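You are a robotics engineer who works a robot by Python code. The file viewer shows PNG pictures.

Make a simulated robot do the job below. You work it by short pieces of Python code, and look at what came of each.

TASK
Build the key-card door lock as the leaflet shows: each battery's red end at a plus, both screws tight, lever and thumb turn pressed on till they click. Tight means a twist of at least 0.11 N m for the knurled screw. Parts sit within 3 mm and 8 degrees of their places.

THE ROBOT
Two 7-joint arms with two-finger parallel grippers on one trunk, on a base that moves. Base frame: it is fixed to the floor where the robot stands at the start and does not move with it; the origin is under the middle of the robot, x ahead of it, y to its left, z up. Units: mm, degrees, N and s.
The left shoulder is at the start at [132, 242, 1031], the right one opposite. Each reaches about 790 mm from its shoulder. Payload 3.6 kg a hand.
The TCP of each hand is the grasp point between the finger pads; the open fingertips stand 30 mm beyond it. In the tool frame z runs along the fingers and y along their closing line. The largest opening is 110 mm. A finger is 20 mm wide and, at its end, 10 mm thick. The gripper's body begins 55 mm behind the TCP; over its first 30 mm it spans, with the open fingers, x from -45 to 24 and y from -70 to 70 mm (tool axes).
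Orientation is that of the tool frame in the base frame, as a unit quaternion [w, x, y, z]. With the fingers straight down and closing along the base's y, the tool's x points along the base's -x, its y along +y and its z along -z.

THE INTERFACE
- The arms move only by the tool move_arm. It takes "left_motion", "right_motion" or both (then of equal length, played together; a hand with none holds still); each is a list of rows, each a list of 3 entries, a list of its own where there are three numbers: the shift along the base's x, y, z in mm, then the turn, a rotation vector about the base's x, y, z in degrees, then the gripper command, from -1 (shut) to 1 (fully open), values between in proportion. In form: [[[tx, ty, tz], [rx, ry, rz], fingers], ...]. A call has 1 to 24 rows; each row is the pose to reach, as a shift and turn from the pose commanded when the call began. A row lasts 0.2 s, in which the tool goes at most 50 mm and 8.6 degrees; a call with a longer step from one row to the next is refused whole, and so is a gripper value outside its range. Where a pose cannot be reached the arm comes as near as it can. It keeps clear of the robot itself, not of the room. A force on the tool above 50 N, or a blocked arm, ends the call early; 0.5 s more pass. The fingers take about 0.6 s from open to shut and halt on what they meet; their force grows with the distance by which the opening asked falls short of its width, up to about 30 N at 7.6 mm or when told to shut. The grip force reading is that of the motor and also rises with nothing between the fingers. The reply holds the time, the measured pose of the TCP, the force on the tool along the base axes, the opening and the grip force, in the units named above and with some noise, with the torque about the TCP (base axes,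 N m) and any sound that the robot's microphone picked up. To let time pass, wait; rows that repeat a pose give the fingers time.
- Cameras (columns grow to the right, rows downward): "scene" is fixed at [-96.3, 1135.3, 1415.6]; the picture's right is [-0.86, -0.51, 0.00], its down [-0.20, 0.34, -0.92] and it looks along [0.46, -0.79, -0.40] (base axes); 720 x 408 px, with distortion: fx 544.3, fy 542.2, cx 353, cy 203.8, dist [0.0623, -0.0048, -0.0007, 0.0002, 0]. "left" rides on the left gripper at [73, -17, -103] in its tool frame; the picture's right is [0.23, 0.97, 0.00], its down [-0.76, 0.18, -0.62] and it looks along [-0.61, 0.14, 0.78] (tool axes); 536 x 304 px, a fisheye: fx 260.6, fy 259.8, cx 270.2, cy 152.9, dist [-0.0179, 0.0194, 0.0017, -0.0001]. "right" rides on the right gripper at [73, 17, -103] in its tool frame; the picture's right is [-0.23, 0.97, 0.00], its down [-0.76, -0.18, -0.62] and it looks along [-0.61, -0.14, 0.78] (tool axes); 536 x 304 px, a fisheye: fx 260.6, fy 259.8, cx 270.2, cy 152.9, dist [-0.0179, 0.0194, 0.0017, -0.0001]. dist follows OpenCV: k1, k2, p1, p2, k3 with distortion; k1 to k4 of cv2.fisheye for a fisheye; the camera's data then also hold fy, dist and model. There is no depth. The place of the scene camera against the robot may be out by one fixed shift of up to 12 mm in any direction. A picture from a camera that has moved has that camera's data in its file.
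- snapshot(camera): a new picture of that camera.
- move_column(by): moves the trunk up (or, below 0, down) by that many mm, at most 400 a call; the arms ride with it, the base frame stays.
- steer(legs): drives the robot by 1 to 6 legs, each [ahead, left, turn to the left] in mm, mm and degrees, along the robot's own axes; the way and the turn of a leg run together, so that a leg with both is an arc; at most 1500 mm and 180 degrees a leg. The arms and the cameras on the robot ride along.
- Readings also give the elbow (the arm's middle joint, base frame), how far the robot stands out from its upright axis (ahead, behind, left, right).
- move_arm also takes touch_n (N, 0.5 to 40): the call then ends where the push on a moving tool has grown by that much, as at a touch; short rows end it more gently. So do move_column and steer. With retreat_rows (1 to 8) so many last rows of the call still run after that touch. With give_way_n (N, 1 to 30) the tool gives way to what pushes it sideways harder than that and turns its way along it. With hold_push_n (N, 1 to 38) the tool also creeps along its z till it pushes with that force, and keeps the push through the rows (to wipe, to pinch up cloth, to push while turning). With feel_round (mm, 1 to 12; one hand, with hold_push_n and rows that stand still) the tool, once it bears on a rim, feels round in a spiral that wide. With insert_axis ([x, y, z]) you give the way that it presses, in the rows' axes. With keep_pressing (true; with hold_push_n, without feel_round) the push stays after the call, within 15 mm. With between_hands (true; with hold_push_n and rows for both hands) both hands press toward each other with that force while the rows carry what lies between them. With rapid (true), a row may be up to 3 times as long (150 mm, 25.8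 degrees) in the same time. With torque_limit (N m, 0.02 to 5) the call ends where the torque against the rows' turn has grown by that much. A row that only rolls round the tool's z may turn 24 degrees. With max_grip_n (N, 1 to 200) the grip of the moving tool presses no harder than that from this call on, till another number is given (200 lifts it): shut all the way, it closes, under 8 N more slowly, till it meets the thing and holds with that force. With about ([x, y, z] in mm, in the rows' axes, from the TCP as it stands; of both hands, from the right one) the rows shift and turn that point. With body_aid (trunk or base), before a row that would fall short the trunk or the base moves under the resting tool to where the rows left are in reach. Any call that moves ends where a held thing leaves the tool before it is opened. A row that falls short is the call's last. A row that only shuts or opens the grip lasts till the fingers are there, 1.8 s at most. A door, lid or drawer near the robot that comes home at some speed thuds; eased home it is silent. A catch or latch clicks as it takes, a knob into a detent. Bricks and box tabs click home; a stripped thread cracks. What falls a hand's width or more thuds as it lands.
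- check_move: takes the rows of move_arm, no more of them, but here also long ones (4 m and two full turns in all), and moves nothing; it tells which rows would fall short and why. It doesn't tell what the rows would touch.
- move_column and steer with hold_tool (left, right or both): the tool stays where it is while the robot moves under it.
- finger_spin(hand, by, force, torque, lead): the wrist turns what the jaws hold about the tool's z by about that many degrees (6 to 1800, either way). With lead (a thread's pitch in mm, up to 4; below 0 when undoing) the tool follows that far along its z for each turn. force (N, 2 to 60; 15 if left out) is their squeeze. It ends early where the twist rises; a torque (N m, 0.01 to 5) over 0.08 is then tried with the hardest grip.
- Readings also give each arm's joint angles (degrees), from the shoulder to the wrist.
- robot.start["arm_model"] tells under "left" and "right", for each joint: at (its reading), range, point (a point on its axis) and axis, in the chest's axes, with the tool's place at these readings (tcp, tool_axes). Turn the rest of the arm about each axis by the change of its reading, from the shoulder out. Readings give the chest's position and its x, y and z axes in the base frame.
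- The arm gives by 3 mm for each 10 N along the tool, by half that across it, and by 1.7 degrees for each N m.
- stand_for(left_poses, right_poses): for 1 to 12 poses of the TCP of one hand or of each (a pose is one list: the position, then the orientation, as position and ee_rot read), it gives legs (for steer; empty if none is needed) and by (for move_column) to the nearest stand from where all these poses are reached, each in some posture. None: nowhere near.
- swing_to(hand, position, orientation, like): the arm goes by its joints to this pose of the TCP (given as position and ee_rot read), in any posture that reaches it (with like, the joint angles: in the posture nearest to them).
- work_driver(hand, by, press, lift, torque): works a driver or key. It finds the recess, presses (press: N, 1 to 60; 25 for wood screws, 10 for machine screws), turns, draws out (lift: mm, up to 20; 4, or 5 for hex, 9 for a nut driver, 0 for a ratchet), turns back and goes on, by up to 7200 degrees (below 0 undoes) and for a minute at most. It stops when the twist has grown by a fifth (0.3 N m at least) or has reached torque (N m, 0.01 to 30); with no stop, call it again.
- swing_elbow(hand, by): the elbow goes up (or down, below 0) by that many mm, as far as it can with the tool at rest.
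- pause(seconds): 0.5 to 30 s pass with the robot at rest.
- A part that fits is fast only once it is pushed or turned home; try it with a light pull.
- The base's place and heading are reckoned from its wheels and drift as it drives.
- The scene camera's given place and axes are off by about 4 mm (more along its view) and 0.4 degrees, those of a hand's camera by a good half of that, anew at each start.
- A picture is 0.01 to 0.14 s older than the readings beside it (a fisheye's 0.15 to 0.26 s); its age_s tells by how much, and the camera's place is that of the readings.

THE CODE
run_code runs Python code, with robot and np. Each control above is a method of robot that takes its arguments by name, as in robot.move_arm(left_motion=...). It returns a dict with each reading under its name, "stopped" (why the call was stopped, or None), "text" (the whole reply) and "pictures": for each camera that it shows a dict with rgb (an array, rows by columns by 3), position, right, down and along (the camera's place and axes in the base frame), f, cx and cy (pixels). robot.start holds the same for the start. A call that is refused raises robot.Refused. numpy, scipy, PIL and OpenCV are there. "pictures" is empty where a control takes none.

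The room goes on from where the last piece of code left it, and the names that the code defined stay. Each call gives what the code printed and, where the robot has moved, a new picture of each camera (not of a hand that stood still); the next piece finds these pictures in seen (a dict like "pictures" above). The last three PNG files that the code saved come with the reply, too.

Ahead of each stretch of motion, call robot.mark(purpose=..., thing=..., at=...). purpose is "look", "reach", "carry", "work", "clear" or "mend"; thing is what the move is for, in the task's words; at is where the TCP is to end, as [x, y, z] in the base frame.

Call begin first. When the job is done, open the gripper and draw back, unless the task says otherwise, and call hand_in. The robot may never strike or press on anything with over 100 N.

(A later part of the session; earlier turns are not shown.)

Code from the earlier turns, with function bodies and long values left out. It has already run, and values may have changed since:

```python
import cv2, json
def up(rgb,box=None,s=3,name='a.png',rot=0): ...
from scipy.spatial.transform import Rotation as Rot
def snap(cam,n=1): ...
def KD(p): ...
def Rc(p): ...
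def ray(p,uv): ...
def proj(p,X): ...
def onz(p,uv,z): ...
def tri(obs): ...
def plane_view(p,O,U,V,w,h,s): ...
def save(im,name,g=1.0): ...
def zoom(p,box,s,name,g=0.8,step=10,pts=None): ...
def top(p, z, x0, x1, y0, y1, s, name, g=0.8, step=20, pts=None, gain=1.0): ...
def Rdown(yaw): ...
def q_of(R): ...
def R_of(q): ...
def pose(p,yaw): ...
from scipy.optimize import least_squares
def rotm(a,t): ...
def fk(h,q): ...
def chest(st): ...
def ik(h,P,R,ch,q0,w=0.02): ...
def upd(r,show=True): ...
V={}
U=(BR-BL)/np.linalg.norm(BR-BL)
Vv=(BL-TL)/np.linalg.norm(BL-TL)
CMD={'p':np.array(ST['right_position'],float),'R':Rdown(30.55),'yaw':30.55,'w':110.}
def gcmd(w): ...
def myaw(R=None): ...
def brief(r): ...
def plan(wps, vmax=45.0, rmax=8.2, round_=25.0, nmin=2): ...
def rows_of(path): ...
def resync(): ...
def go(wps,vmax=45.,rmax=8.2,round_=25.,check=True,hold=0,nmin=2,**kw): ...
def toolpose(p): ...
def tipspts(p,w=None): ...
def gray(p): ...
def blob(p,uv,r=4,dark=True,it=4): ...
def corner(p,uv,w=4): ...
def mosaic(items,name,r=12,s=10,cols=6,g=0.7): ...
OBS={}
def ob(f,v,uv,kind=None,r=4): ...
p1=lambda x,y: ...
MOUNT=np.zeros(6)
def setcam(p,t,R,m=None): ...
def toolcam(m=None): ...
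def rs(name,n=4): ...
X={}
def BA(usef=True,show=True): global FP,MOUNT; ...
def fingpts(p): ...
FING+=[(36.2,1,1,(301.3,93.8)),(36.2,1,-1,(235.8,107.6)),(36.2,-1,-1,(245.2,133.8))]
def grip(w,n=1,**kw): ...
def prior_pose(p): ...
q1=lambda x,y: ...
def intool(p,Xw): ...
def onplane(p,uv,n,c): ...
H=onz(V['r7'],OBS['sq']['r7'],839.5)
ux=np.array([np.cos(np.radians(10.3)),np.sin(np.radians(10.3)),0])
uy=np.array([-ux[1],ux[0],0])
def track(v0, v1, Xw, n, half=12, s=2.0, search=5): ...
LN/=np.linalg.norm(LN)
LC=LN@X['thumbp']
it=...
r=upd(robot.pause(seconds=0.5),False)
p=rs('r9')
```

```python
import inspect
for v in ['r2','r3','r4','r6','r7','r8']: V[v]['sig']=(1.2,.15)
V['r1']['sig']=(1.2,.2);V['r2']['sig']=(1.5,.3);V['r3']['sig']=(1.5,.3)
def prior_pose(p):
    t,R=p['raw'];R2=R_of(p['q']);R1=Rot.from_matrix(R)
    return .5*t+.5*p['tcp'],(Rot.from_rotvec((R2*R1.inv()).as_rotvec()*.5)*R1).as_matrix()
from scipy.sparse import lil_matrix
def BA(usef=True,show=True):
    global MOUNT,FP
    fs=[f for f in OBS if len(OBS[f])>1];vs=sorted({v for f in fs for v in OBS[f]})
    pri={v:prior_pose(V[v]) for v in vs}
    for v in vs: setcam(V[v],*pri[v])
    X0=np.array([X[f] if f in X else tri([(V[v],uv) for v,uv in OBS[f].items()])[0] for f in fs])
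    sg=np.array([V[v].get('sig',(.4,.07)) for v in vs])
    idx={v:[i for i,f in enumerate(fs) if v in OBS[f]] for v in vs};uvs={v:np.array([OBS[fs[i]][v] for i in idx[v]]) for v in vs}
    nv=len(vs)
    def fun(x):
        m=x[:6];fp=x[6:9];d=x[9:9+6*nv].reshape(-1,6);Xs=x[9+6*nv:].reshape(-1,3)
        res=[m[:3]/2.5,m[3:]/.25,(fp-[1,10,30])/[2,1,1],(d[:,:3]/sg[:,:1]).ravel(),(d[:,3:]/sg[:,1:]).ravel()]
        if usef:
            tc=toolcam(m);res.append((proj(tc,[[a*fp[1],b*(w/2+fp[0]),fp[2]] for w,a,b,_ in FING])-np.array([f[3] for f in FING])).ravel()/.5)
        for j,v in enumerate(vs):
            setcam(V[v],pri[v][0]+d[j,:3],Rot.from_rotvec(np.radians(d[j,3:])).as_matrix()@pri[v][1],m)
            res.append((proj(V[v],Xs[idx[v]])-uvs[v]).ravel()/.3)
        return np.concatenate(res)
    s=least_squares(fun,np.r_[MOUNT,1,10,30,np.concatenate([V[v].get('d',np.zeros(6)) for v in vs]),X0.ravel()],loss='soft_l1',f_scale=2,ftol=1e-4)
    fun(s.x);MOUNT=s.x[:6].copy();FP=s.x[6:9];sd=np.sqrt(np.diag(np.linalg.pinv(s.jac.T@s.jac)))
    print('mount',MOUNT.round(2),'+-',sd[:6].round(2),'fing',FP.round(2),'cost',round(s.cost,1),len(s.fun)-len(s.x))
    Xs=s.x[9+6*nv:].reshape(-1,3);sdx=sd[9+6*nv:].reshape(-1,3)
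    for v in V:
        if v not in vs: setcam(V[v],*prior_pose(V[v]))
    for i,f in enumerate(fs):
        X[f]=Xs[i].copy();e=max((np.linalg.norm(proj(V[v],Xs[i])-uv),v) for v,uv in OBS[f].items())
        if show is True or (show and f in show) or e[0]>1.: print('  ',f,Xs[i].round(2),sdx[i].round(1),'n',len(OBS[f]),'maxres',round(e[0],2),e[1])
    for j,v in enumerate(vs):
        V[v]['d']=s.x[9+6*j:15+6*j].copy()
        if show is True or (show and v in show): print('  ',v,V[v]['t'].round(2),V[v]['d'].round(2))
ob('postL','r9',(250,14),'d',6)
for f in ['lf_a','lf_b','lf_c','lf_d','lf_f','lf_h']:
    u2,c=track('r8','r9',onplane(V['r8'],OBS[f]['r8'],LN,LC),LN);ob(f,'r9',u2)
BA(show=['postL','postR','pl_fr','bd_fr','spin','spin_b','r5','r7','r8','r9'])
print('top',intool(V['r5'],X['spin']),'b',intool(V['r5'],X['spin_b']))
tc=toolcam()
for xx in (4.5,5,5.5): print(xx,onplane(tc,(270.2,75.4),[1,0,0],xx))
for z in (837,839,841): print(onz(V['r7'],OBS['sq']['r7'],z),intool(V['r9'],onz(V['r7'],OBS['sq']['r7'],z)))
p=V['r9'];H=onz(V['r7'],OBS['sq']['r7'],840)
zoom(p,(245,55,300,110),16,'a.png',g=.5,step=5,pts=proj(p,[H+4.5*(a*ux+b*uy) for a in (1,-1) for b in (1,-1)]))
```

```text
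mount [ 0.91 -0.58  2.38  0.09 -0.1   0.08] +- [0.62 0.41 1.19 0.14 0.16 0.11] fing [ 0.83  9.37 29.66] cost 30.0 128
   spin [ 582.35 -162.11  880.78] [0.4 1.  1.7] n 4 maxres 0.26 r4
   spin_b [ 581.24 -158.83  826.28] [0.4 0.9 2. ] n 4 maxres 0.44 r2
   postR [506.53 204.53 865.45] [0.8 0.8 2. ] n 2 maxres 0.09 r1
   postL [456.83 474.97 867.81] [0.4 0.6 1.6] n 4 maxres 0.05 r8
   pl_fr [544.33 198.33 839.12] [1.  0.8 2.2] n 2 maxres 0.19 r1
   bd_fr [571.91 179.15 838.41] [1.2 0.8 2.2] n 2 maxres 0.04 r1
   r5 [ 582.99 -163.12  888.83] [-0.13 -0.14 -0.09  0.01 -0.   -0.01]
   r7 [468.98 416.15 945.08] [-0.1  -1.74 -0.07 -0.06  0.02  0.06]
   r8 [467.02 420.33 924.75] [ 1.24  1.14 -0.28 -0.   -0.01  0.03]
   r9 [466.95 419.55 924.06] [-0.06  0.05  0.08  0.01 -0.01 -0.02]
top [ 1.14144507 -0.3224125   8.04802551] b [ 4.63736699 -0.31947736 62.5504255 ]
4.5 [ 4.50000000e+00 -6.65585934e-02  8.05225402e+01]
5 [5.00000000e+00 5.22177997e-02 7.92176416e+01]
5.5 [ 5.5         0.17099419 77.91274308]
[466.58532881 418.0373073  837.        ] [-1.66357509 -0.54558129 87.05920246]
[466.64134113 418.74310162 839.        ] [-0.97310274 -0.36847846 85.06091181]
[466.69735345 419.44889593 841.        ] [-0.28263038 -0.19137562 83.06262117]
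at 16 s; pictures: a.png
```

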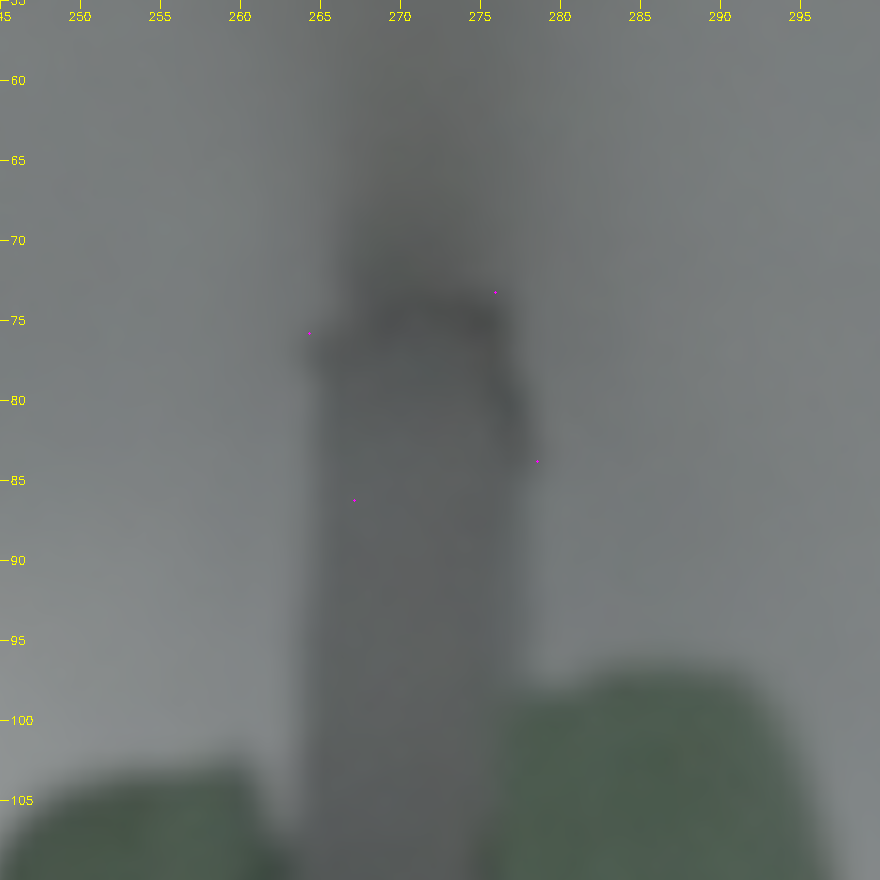

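```python
r=go([((466.85,418.3,922.5),-79.75,0),((466.85,418.3,895),-79.75,0)],vmax=3,round_=1,touch_n=6)
p=rs('r10');zoom(p,(235,55,305,150),10,'a.png',g=.5,step=5)
```

```text
t 19.1 p [468.8, 418.6, 901.8] yaw,tilt [-79.86  -0.18   0.15] F [0.0, -0.7, 2.4] M [-0.05, 0.02, 0.01] w 6.8 gf 29.2 stop stopped in row 12 (right hand): the force on the tool changed by as much as was asked; the commanded pose now lies on the row's line, as far along as the tool got ["right joints allow a turn about the tool's z of: [220.0, -140.0]", "stopped in row 12 (right hand): the force on the tool changed by as much as was asked; the commanded pose now lies on the row's line, as far along as the tool got"]
    q [109.8, 4.3, -80.9, 82.8, -132.2, 123.2, -33.7] el [533.3, 139.8, 1044.1] chest [126.7, 174.5, 1037.5] []
r10 pose [467.81 418.86 901.43] [-79.89  -0.09   0.09] cmd [468.8 418.6 901.8] -79.86
at 19 s; pictures: scene, right, a.png
```

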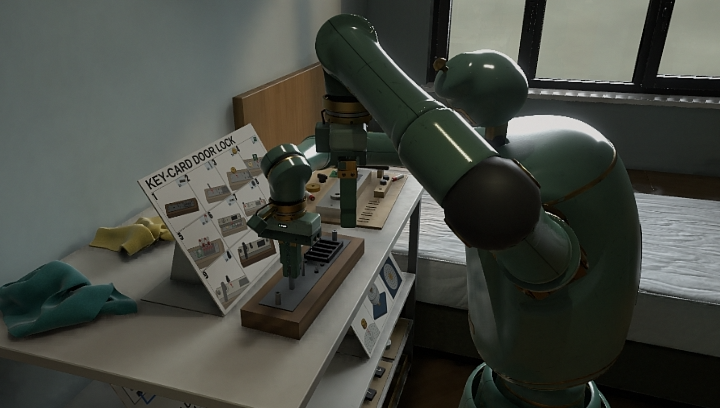

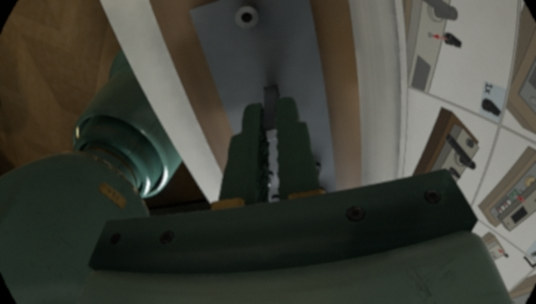

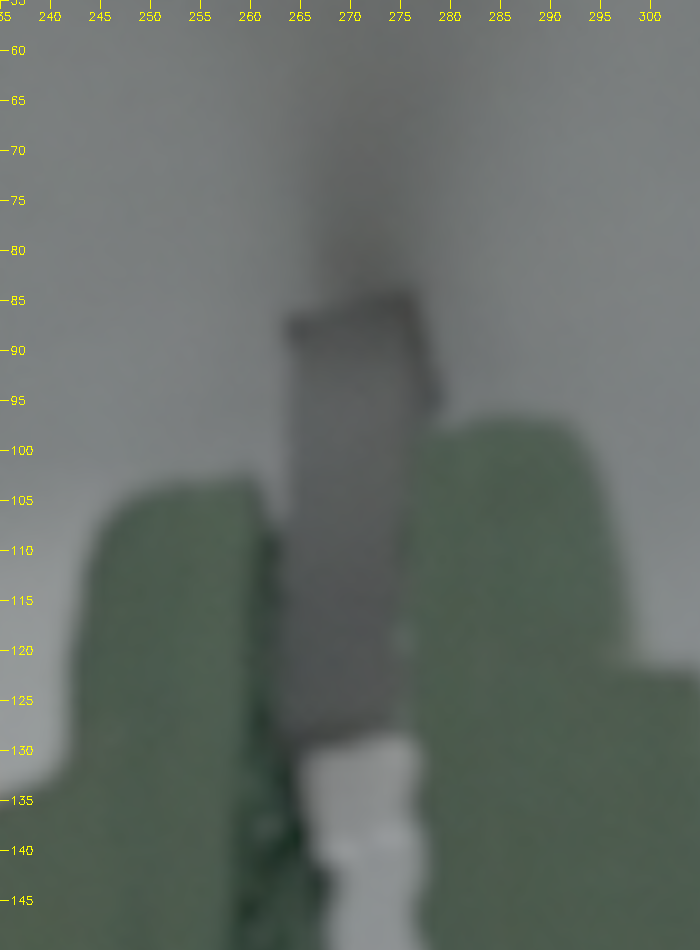

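```python
CMD['p']=np.array([466.85,418.3,901.4]);CMD['yaw']=-79.75
def go(wps,vmax=45.,rmax=8.2,round_=25.,check=True,hold=0,nmin=2,pre=0,**kw):
    path=plan(wps,vmax,rmax,round_,nmin)
    if hold: path=np.vstack([path]+[path[-1:]]*hold)
    for i in range(0,len(path),24):
        seg=path[i:i+24];rows=rows_of(seg);st=np.r_[CMD['p'],CMD['yaw'],CMD['w']]
        if check:
            c=robot.check_move(right_motion=rows)
            if 'every row is in reach' not in c['text']: print('CHECK',c['text']);raise RuntimeError('check')
        r=upd(robot.move_arm(right_motion=rows,**kw),False);brief(r)
        CMD['p']=seg[-1,:3].copy();CMD['yaw']=seg[-1,3];CMD['w']=seg[-1,4]
        if r['stopped']:
            m=(np.array(r['right_position'])+toolpose(snap('right'))[0])/2
            if "on the row's line" in r['stopped']:
                A=np.vstack([st,seg]);D=np.vstack([a+(b-a)*np.linspace(0,1,100)[:,None] for a,b in zip(A[:-1],A[1:])]);x=D[np.linalg.norm(D[:,:3]-m,axis=1).argmin()]
                CMD['p']=x[:3].copy();CMD['yaw']=x[3];CMD['w']=x[4]
            else: resync();CMD['p']=m
            print('    now',CMD['p'].round(2));break
    return r
def brief(r):
    extra=[l for l in r['text'].split('\n') if not l.startswith(('left_','right_','trunk','robot x','stands','chest','clock','stopped in'))]
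    print('t',r.get('clock'),'p',r['right_position'],'yaw,tilt',[round(float(a),2) for a in myaw()],'F',r['right_contact_force'],'M',r['right_moment'],'w',r['right_grip_width'],'gf',r['right_grasp_force'],'stop',r['stopped'],extra)
    print('    q',r['right_joint angles'],[l for l in r['text'].split('\n') if l.startswith('right_') and 'mean' in l])
def prior_pose(p):
    t,R=p['raw'];R2=R_of(p['q']);R1=Rot.from_matrix(R)
    return .5*t+.5*p['tcp'],(Rot.from_rotvec((R2*R1.inv()).as_rotvec()*.5)*R1).as_matrix()
robot.mark(purpose='clear',thing='spindle',at=[470,395,960])
grip(30)
go([((466.85,418.3,945),-79.75,64),((472,385,962),-80,64)],round_=15,hold=2);p=rs('r11')
robot.mark(purpose='reach',thing='yellow disc',at=[775,-97,839])
go([((560,60,975),-100,64),((740,-80,935),-112,64),((775,-97,895),-114,64)],round_=80,hold=2);rs('r12')
zoom(V['r11'],(180,0,380,200),7,'a.png',g=.55);zoom(V['r12'],(100,0,460,215),4.4,'b.png',step=20)
```

```text
t 19.7 p [468.7, 418.9, 901.4] yaw,tilt [-79.86, -0.18, 0.15] F [-0.3, -0.6, 0.1] M [-0.01, 0.0, 0.0] w 29.8 gf 0.1 stop None ["right joints allow a turn about the tool's z of: [220.0, -140.0]"]
    q [109.8, 4.3, -80.9, 82.7, -132.2, 123.2, -33.7] ['right_mean force: [0.04, -0.01, 0.44]']
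t 21.0 p [472.9, 384.1, 961.8] yaw,tilt [-79.86, -0.1, 0.23] F [0.5, -0.7, 0.5] M [-0.02, -0.01, -0.01] w 63.8 gf 0.0 stop None ["right joints allow a turn about the tool's z of: [230.0, -140.0]"]
    q [117.1, 9.7, -79.0, 88.0, -127.4, 128.4, -35.5] ['right_mean force: [0.2, -0.4, 0.03]']
r11 pose [471.83 384.43 962.04] [-79.91  -0.17   0.17] cmd [472. 385. 962.] -80.0
t 24.8 p [774.2, -97.4, 894.0] yaw,tilt [-113.99, 0.03, 0.16] F [-0.2, 0.1, -0.2] M [-0.02, 0.03, -0.02] w 63.8 gf 0.1 stop None ["right joints allow a turn about the tool's z of: [260.0, -100.0]"]
    q [112.7, 73.4, -86.1, 73.0, -133.0, 121.7, -77.8] ['right_mean force: [0.75, -0.62, 0.19]']
r12 pose [774.58 -96.97 894.19] [-1.1402e+02 -3.0000e-02  8.0000e-02] cmd [775. -97. 895.] -114.0
at 25 s; pictures: scene, right, a.png, b.png
```

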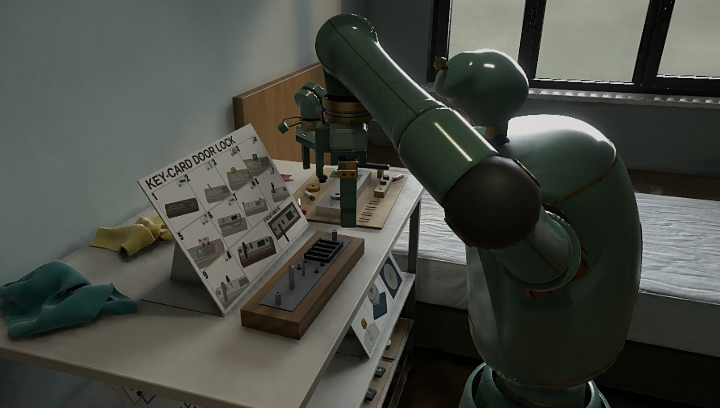

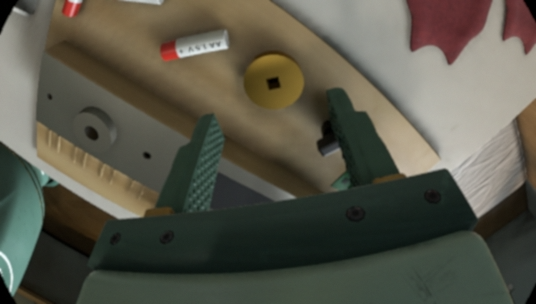

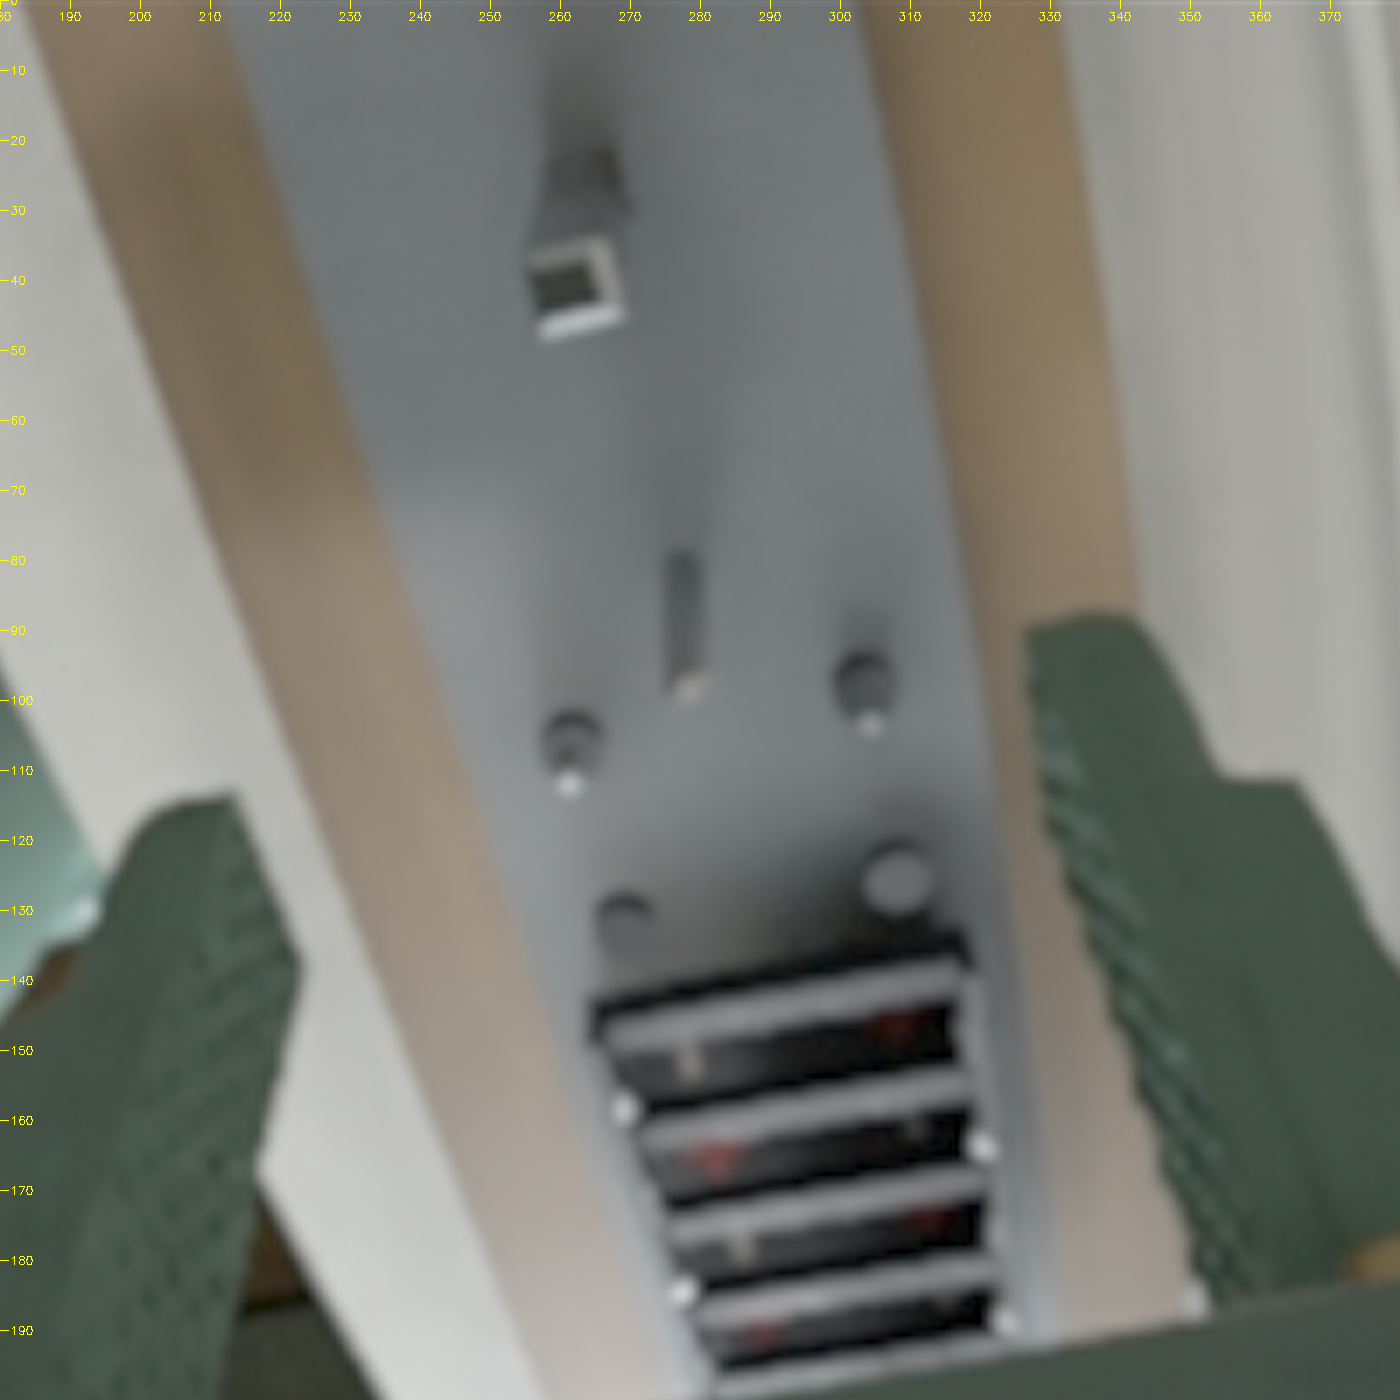

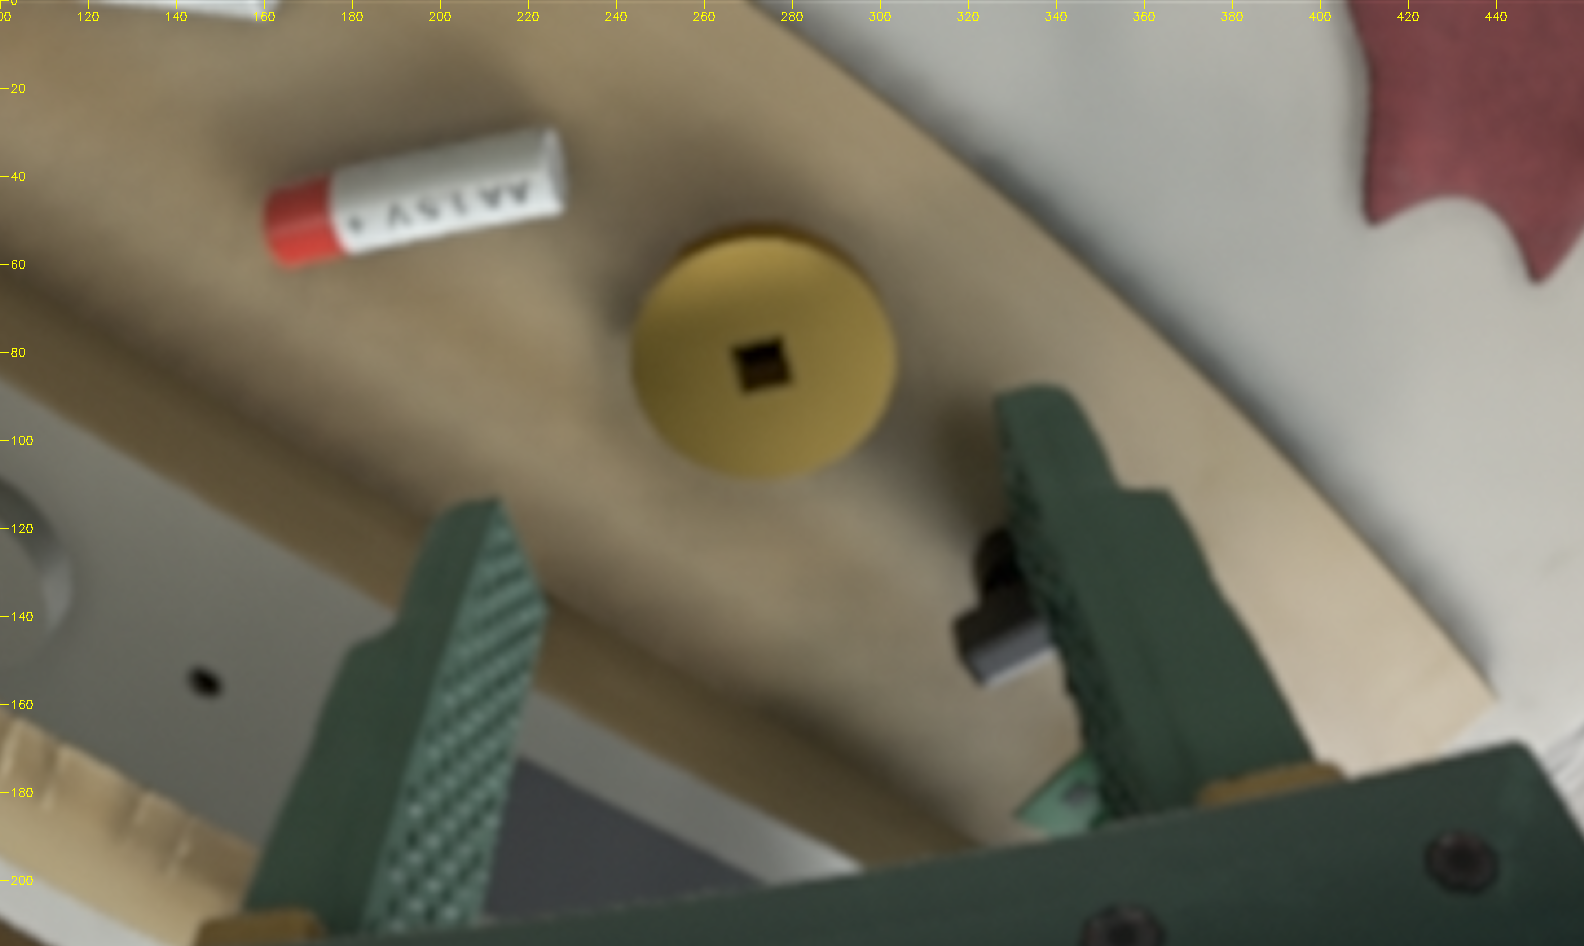

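```python
it=[ob('disc','r12',(273.2,82.8),'d',11),ob('cT','r12',(146.5,155),'d',6),ob('cL','r12',(49.5,96.5),'d',4.5),
ob('bossF','r11',(308.3,126)),ob('bossN','r11',(269.2,133.8)),
ob('pinF','r11',(304.4,103.2),'b',3),ob('pinN','r11',(261.4,111.9),'b',3),ob('shaft','r11',(278.2,97.8)),ob('sptop','r11',(261.2,40.4))]
ob('postL','r10',(246.5,17),'d',7);V['r10']['sig']=(.7,.1)
for f in ['lf_a','lf_b','lf_c','lf_f']:
    u2,c=track('r9','r10',X[f],LN);it.append(ob(f,'r10',u2))
for f in ['lf_b','lf_c','lf_d','lf_f','lf_h']:
    u2,c=track('r7','r11',X[f],LN)
    if c>.85: it.append(ob(f,'r11',u2))
mosaic(it,'a.png');BA(show=['disc','cT','cL','cB','postL','postR','bossF','bossN','r10','r11','r12','pl_fr','blk_nl','pad_nl'])
from scipy.special import erf
def fit_rect(p,c,z,ang,a,b,h=None,s=6,chan=None,mask=None,lin=True,fixsize=False):
    h=h or max(a,b)*.5+4
    g=np.arange(-h,h,1/s);Xg,Yg=np.meshgrid(g+c[0],g+c[1]);uv=proj(p,np.dstack([Xg,Yg,np.full_like(Xg,z)])).astype(np.float32)
    G=gray(p) if chan is None else (p['rgb'].astype(np.float32)@np.float32(chan))
    im=cv2.remap(G,uv[...,0],uv[...,1],cv2.INTER_CUBIC);m=np.ones_like(im,bool) if mask is None else mask(Xg,Yg)
    def model(x):
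        t=np.radians(x[2]);u=(Xg-x[0])*np.cos(t)+(Yg-x[1])*np.sin(t);v=-(Xg-x[0])*np.sin(t)+(Yg-x[1])*np.cos(t)
        f=lambda w,L:.5*(erf((w+L/2)/x[5]/1.414)-erf((w-L/2)/x[5]/1.414))
        M=(f(u,x[3])*f(v,x[4]))[m];A=np.c_[M,1-M,(1-M)*u[m],(1-M)*v[m]]
        return A@np.linalg.lstsq(A,im[m],rcond=None)[0]-im[m]
    return least_squares(model,[c[0],c[1],ang,a,b,.8]).x.round(2)
for v in ['r12','r5','r4','r3']: print(v,fit_rect(V[v],X['disc'],X['disc'][2],-24,9,9))
top(V['r12'],X['disc'][2],700,830,-130,-10,8,'b.png',step=5)
```

```text
mount [ 0.81 -0.56  2.12  0.09 -0.01  0.08] +- [0.57 0.38 1.17 0.13 0.15 0.09] fing [ 0.88  9.38 29.7 ] cost 38.2 158
   cL [628.77  28.61 836.64] [0.6 0.6 1.2] n 3 maxres 0.23 r1
   cT [657.59 -75.06 836.65] [0.5 0.5 1.2] n 3 maxres 0.18 r2
   cB [643.75 -25.07 846.45] [1.8 1.1 2.8] n 2 maxres 0.06 r1
   pad_nl [ 649.46 -138.71  838.91] [0.6 0.7 1.7] n 5 maxres 0.41 r5
   disc [775.87 -96.85 819.16] [0.5 0.5 1.3] n 5 maxres 0.27 r5
   blk_nl [ 562.34 -146.94  826.59] [0.4 0.7 1.6] n 5 maxres 0.75 r1
   postR [505.86 204.07 867.38] [0.6 0.8 1.5] n 2 maxres 0.09 r1
   postL [456.89 474.92 867.61] [0.4 0.5 1.6] n 5 maxres 0.11 r1
   pl_fr [543.41 197.94 841.13] [0.7 0.8 1.7] n 2 maxres 0.19 r1
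   bossF [504.59 321.4  846.88] [0.4 0.7 1.4] n 3 maxres 0.25 r6
   bossN [465.66 314.96 847.75] [0.4 0.7 1.4] n 3 maxres 0.38 r6
   r10 [467.04 418.45 901.62] [-0.77 -0.41  0.19  0.01  0.   -0.01]
   r11 [471.95 384.97 961.96] [ 0.12  0.54 -0.08  0.04 -0.02  0.  ]
   r12 [774.67 -97.03 894.35] [ 0.09 -0.07  0.16 -0.    0.   -0.02]
r12 [775.8  -96.98 -23.34   8.59   8.67   0.81]
r5 [775.82 -96.98 -21.69   8.49   8.01   1.12]
r4 [776.02 -96.69 -22.75   8.48   8.23   1.12]
r3 [775.78 -96.68 -22.12   8.47   8.25   1.22]
at 25 s; pictures: a.png, b.png
```

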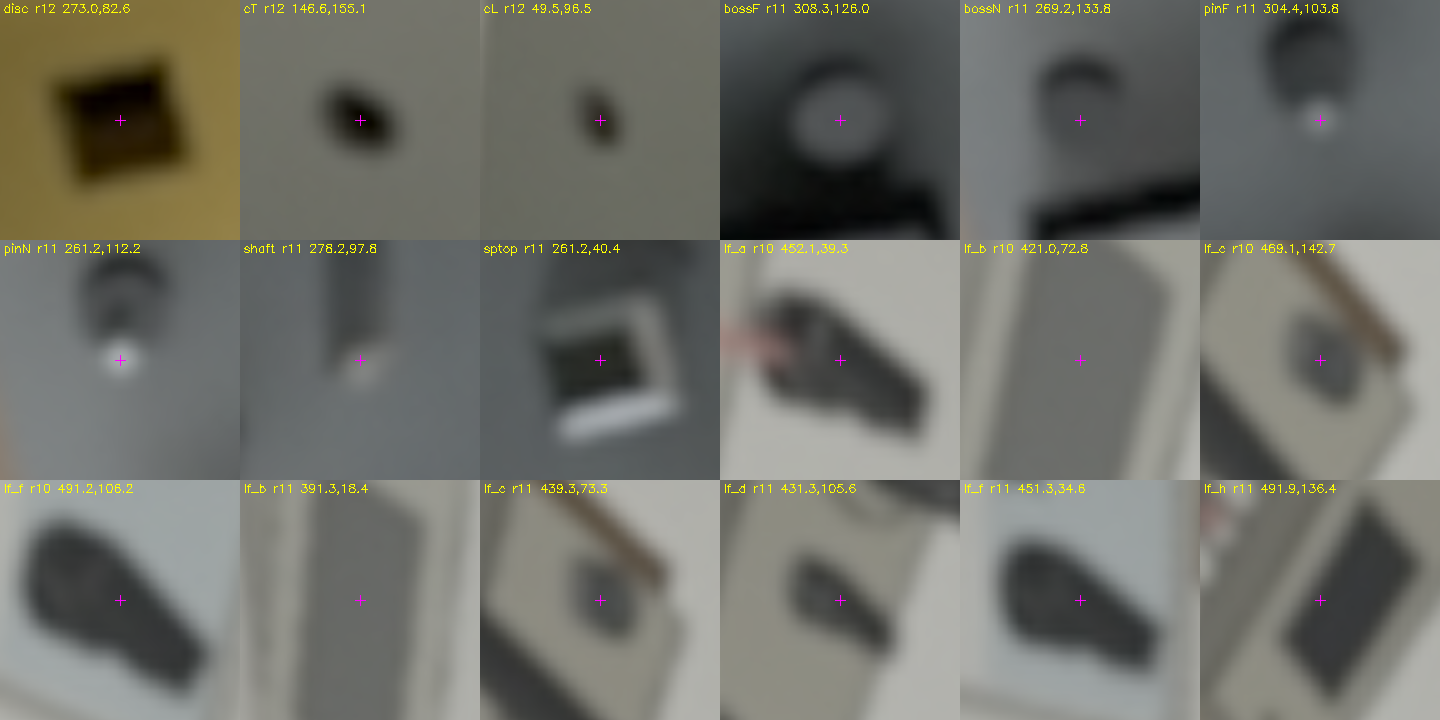

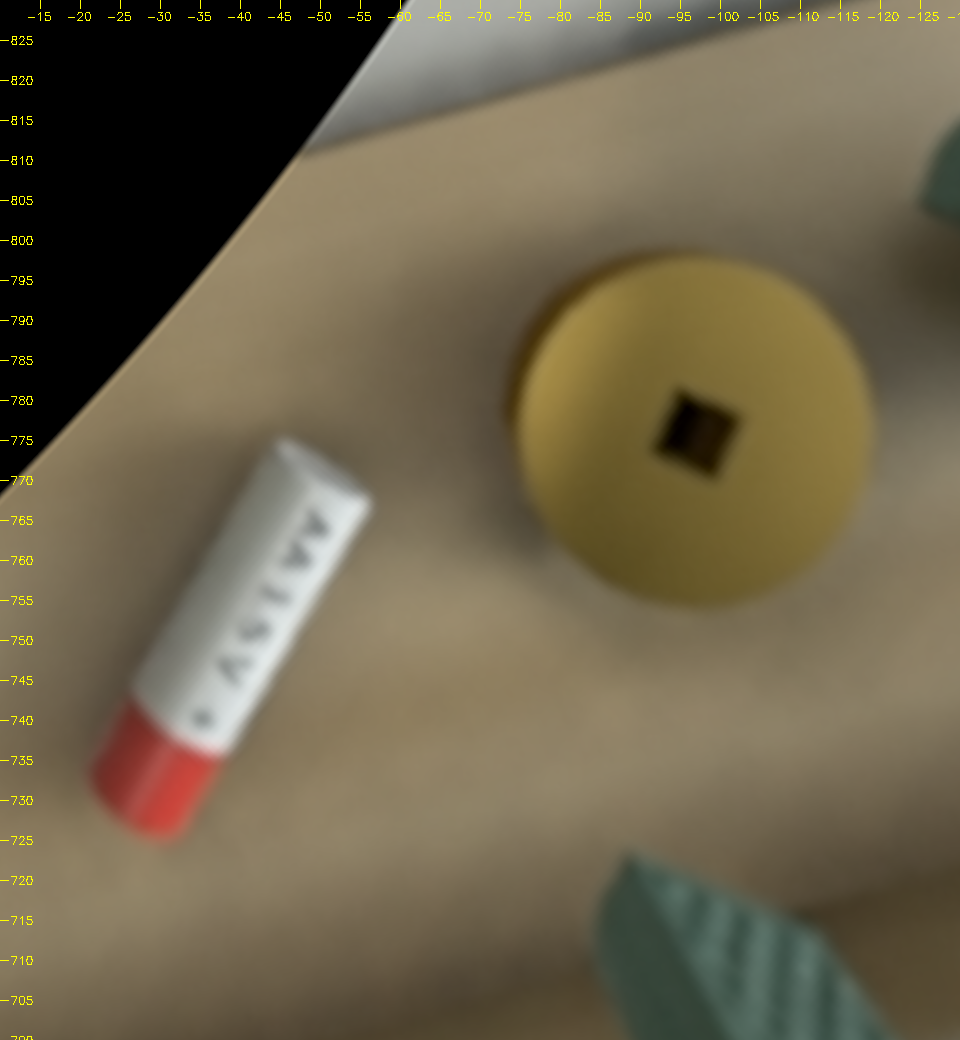

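```python
go([((775.9,-96.95,839.8),-113.2,56)],vmax=25)
grip(0)
p=rs('r13');zoom(p,(200,40,350,170),8,'a.png')
it=[ob('cT','r13',proj(p,X['cT']),'d',6),ob('cL','r13',proj(p,X['cL']),'d',4.5),ob('cB','r13',proj(p,X['cB']),'d',10)];mosaic(it,'b.png')
def handview(p,yaw=-90):
    q=dict(p);return setcam(q,np.zeros(3),Rdown(yaw).as_matrix())
print(fit_rect(p,X['disc'],X['disc'][2],-23,9,9))
for z in (-19.6,-20.6,-21.6): print(z,fit_rect(handview(p),(0,0),z,0,9,9))
```

```text
t 26.0 p [776.1, -96.9, 838.2] yaw,tilt [-113.16, -0.16, 0.03] F [0.2, 0.3, 0.8] M [0.02, -0.03, 0.03] w 56.0 gf 0.0 stop None ["right joints allow a turn about the tool's z of: [250.0, -100.0]"]
    q [103.9, 73.8, -84.7, 73.5, -127.4, 110.9, -72.7] []
t 27.1 p [777.8, -98.0, 840.2] yaw,tilt [-113.26, 0.07, 0.32] F [0.0, 0.7, 0.2] M [0.02, -0.02, 0.01] w 42.4 gf 30.2 stop None ["right joints allow a turn about the tool's z of: [250.0, -100.0]"]
    q [103.8, 74.0, -84.5, 73.6, -127.2, 110.6, -72.6] ['right_mean force: [-0.08, -0.09, 0.1]']
r13 pose [776.55 -97.88 840.83] [-1.1324e+02  6.0000e-02  2.5000e-01] cmd [775.9  -96.95 839.8 ] -113.2
[ 7.760e+02 -9.827e+01 -2.324e+01  8.960e+00  8.810e+00  6.200e-01]
-19.6 [-0.05  0.58 -0.02  8.81  8.68  0.61]
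-20.6 [-0.18 -0.03 -0.02  8.88  8.75  0.61]
-21.6 [-0.32 -0.63 -0.02  8.96  8.83  0.62]
at 27 s; pictures: scene, right, a.png, b.png
```

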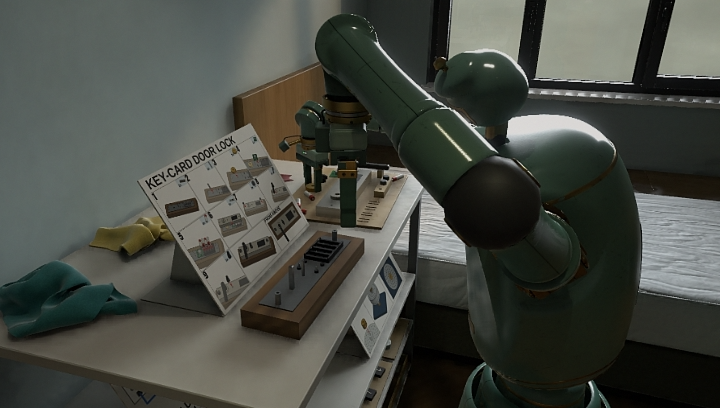

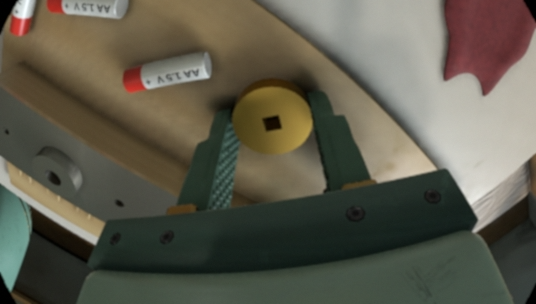

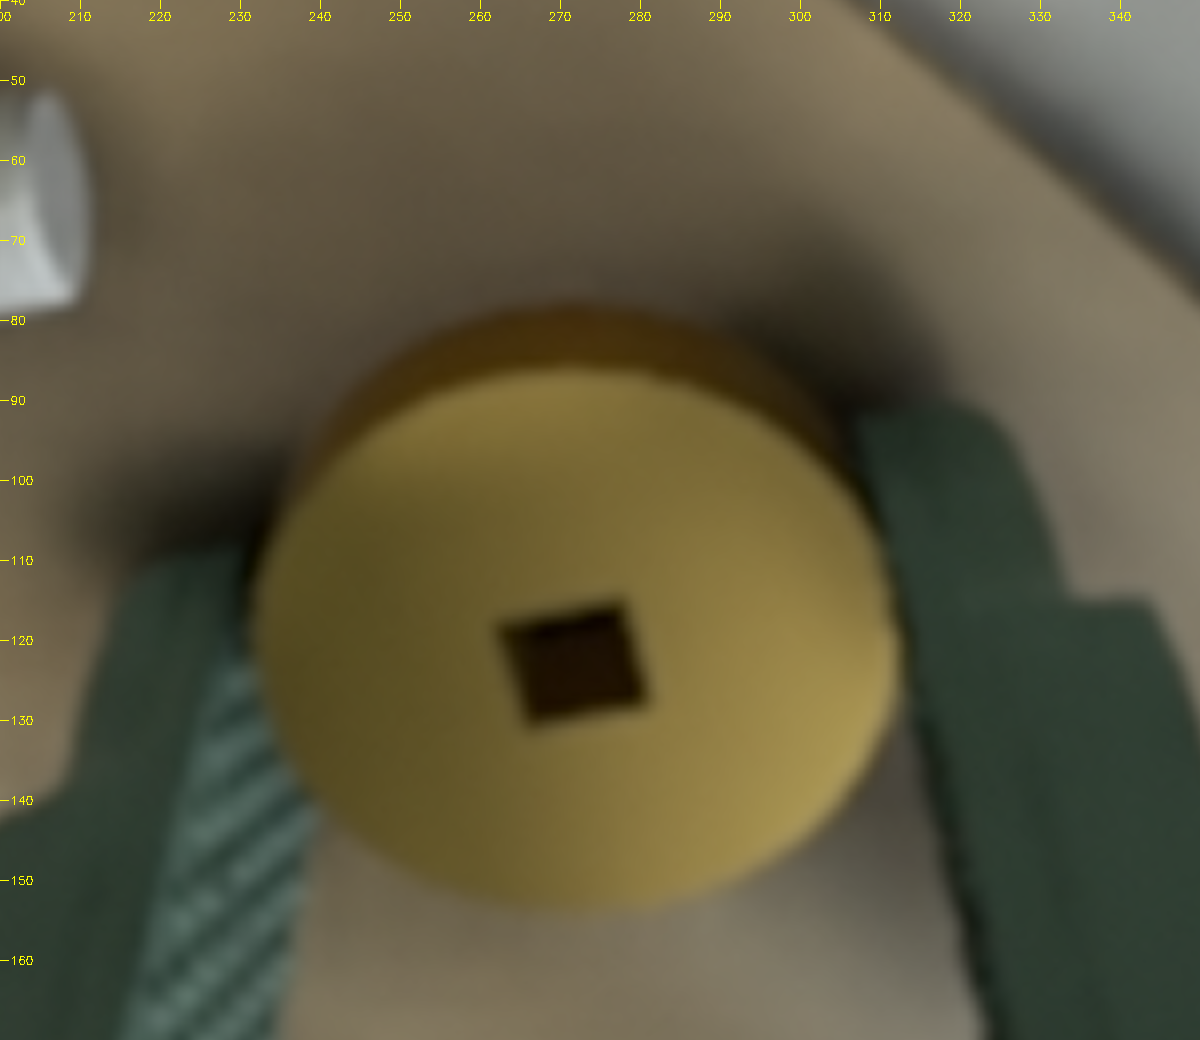

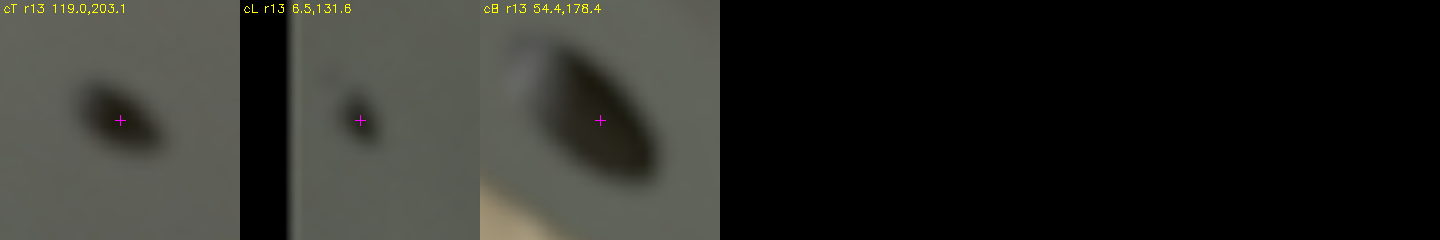

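```python
del OBS['cB']['r13'];ob('cT','r13',(119,202.9));ob('disc','r13',(271.6,122.8),'d',14)
def prior_pose(p):
    t,R=p['raw'];R2=R_of(p['q']);R1=Rot.from_matrix(R);t=.5*t+.5*p['tcp']
    if 'cmd' in p and 'sig' not in p: t=np.array([.25,.25,.4])*t+np.array([.75,.75,.6])*p['cmd'][0]
    return t,(Rot.from_rotvec((R2*R1.inv()).as_rotvec()*.5)*R1).as_matrix()
BA(show=['disc','cT','cL','cB','postL','postR','r10','r11','r12','r13'])
for z in (892,893.5): print(onz(V['r11'],[(261.2,40.4),(255,36),(266.8,33.3),(269.6,45.7),(257.3,49)],z).round(2))
print(onz(V['r7'],OBS['sq']['r7'],840),fit_rect(V['r7'],(466.7,419),840,10,9,9,h=7))
top(V['r11'],892.3,457,477,408,430,30,'c.png',step=2,g=.5)
robot.mark(purpose='carry',thing='yellow disc',at=[467,419,873])
go([((775.9,-96.95,905),-113.2,0),((570,50,965),-100,0),((467,419,962),-79.75,0),((467,419,940),-79.75,0)],round_=45,hold=2);p=rs('r14')
zoom(p,(200,0,350,170),7,'a.png',g=.55)
```

```text
mount [ 0.82 -0.44  2.12  0.11 -0.02  0.14] +- [0.56 0.36 1.16 0.12 0.14 0.08] fing [ 0.89  9.37 29.7 ] cost 39.0 164
   cL [627.99  28.51 836.97] [0.5 0.6 1.2] n 4 maxres 0.37 r13
   cT [656.76 -75.08 836.7 ] [0.5 0.5 1.2] n 4 maxres 0.25 r13
   cB [643.16 -25.24 846.28] [1.8 1.1 2.8] n 2 maxres 0.05 r1
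   disc [775.66 -97.42 818.32] [0.4 0.5 1.3] n 6 maxres 0.26 r5
   postR [505.65 204.08 867.24] [0.6 0.8 1.5] n 2 maxres 0.08 r1
   postL [456.97 474.99 867.73] [0.4 0.5 1.6] n 5 maxres 0.11 r1
   r10 [467.05 418.51 901.62] [-0.76 -0.35  0.2   0.01  0.   -0.  ]
   r11 [471.97 385.14 961.95] [ 0.02  0.28 -0.07  0.03 -0.01 -0.01]
   r12 [774.77 -97.11 895.03] [-0.12 -0.12  0.36  0.01  0.03  0.02]
   r13 [776.25 -97.12 840.05] [ 0.19  0.06 -0.17 -0.02 -0.02 -0.05]
[[466.66 419.84 892.  ]
 [462.83 423.19 892.  ]
 [470.63 424.56 892.  ]
 [471.95 415.79 892.  ]
 [463.66 413.95 892.  ]]
[[466.74 420.2  893.5 ]
 [462.94 423.52 893.5 ]
 [470.67 424.87 893.5 ]
 [471.99 416.18 893.5 ]
 [463.76 414.36 893.5 ]]
[466.74339421 419.13828885 840.        ] [466.65 419.1   10.31   8.65   8.79   0.93]
t 31.4 p [466.2, 418.9, 939.8] yaw,tilt [-79.77, 0.07, 0.09] F [0.6, -0.2, -0.4] M [0.0, -0.01, -0.01] w 42.4 gf 30.2 stop None ["right joints allow a turn about the tool's z of: [220.0, -140.0]"]
    q [115.1, 3.8, -80.5, 81.0, -129.1, 125.6, -35.6] ['right_mean force: [0.08, 0.19, -0.83]']
r14 pose [466.82 418.98 939.85] [-79.77   0.16   0.1 ] cmd [467. 419. 940.] -79.75
at 31 s; pictures: scene, right, c.png, a.png
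```

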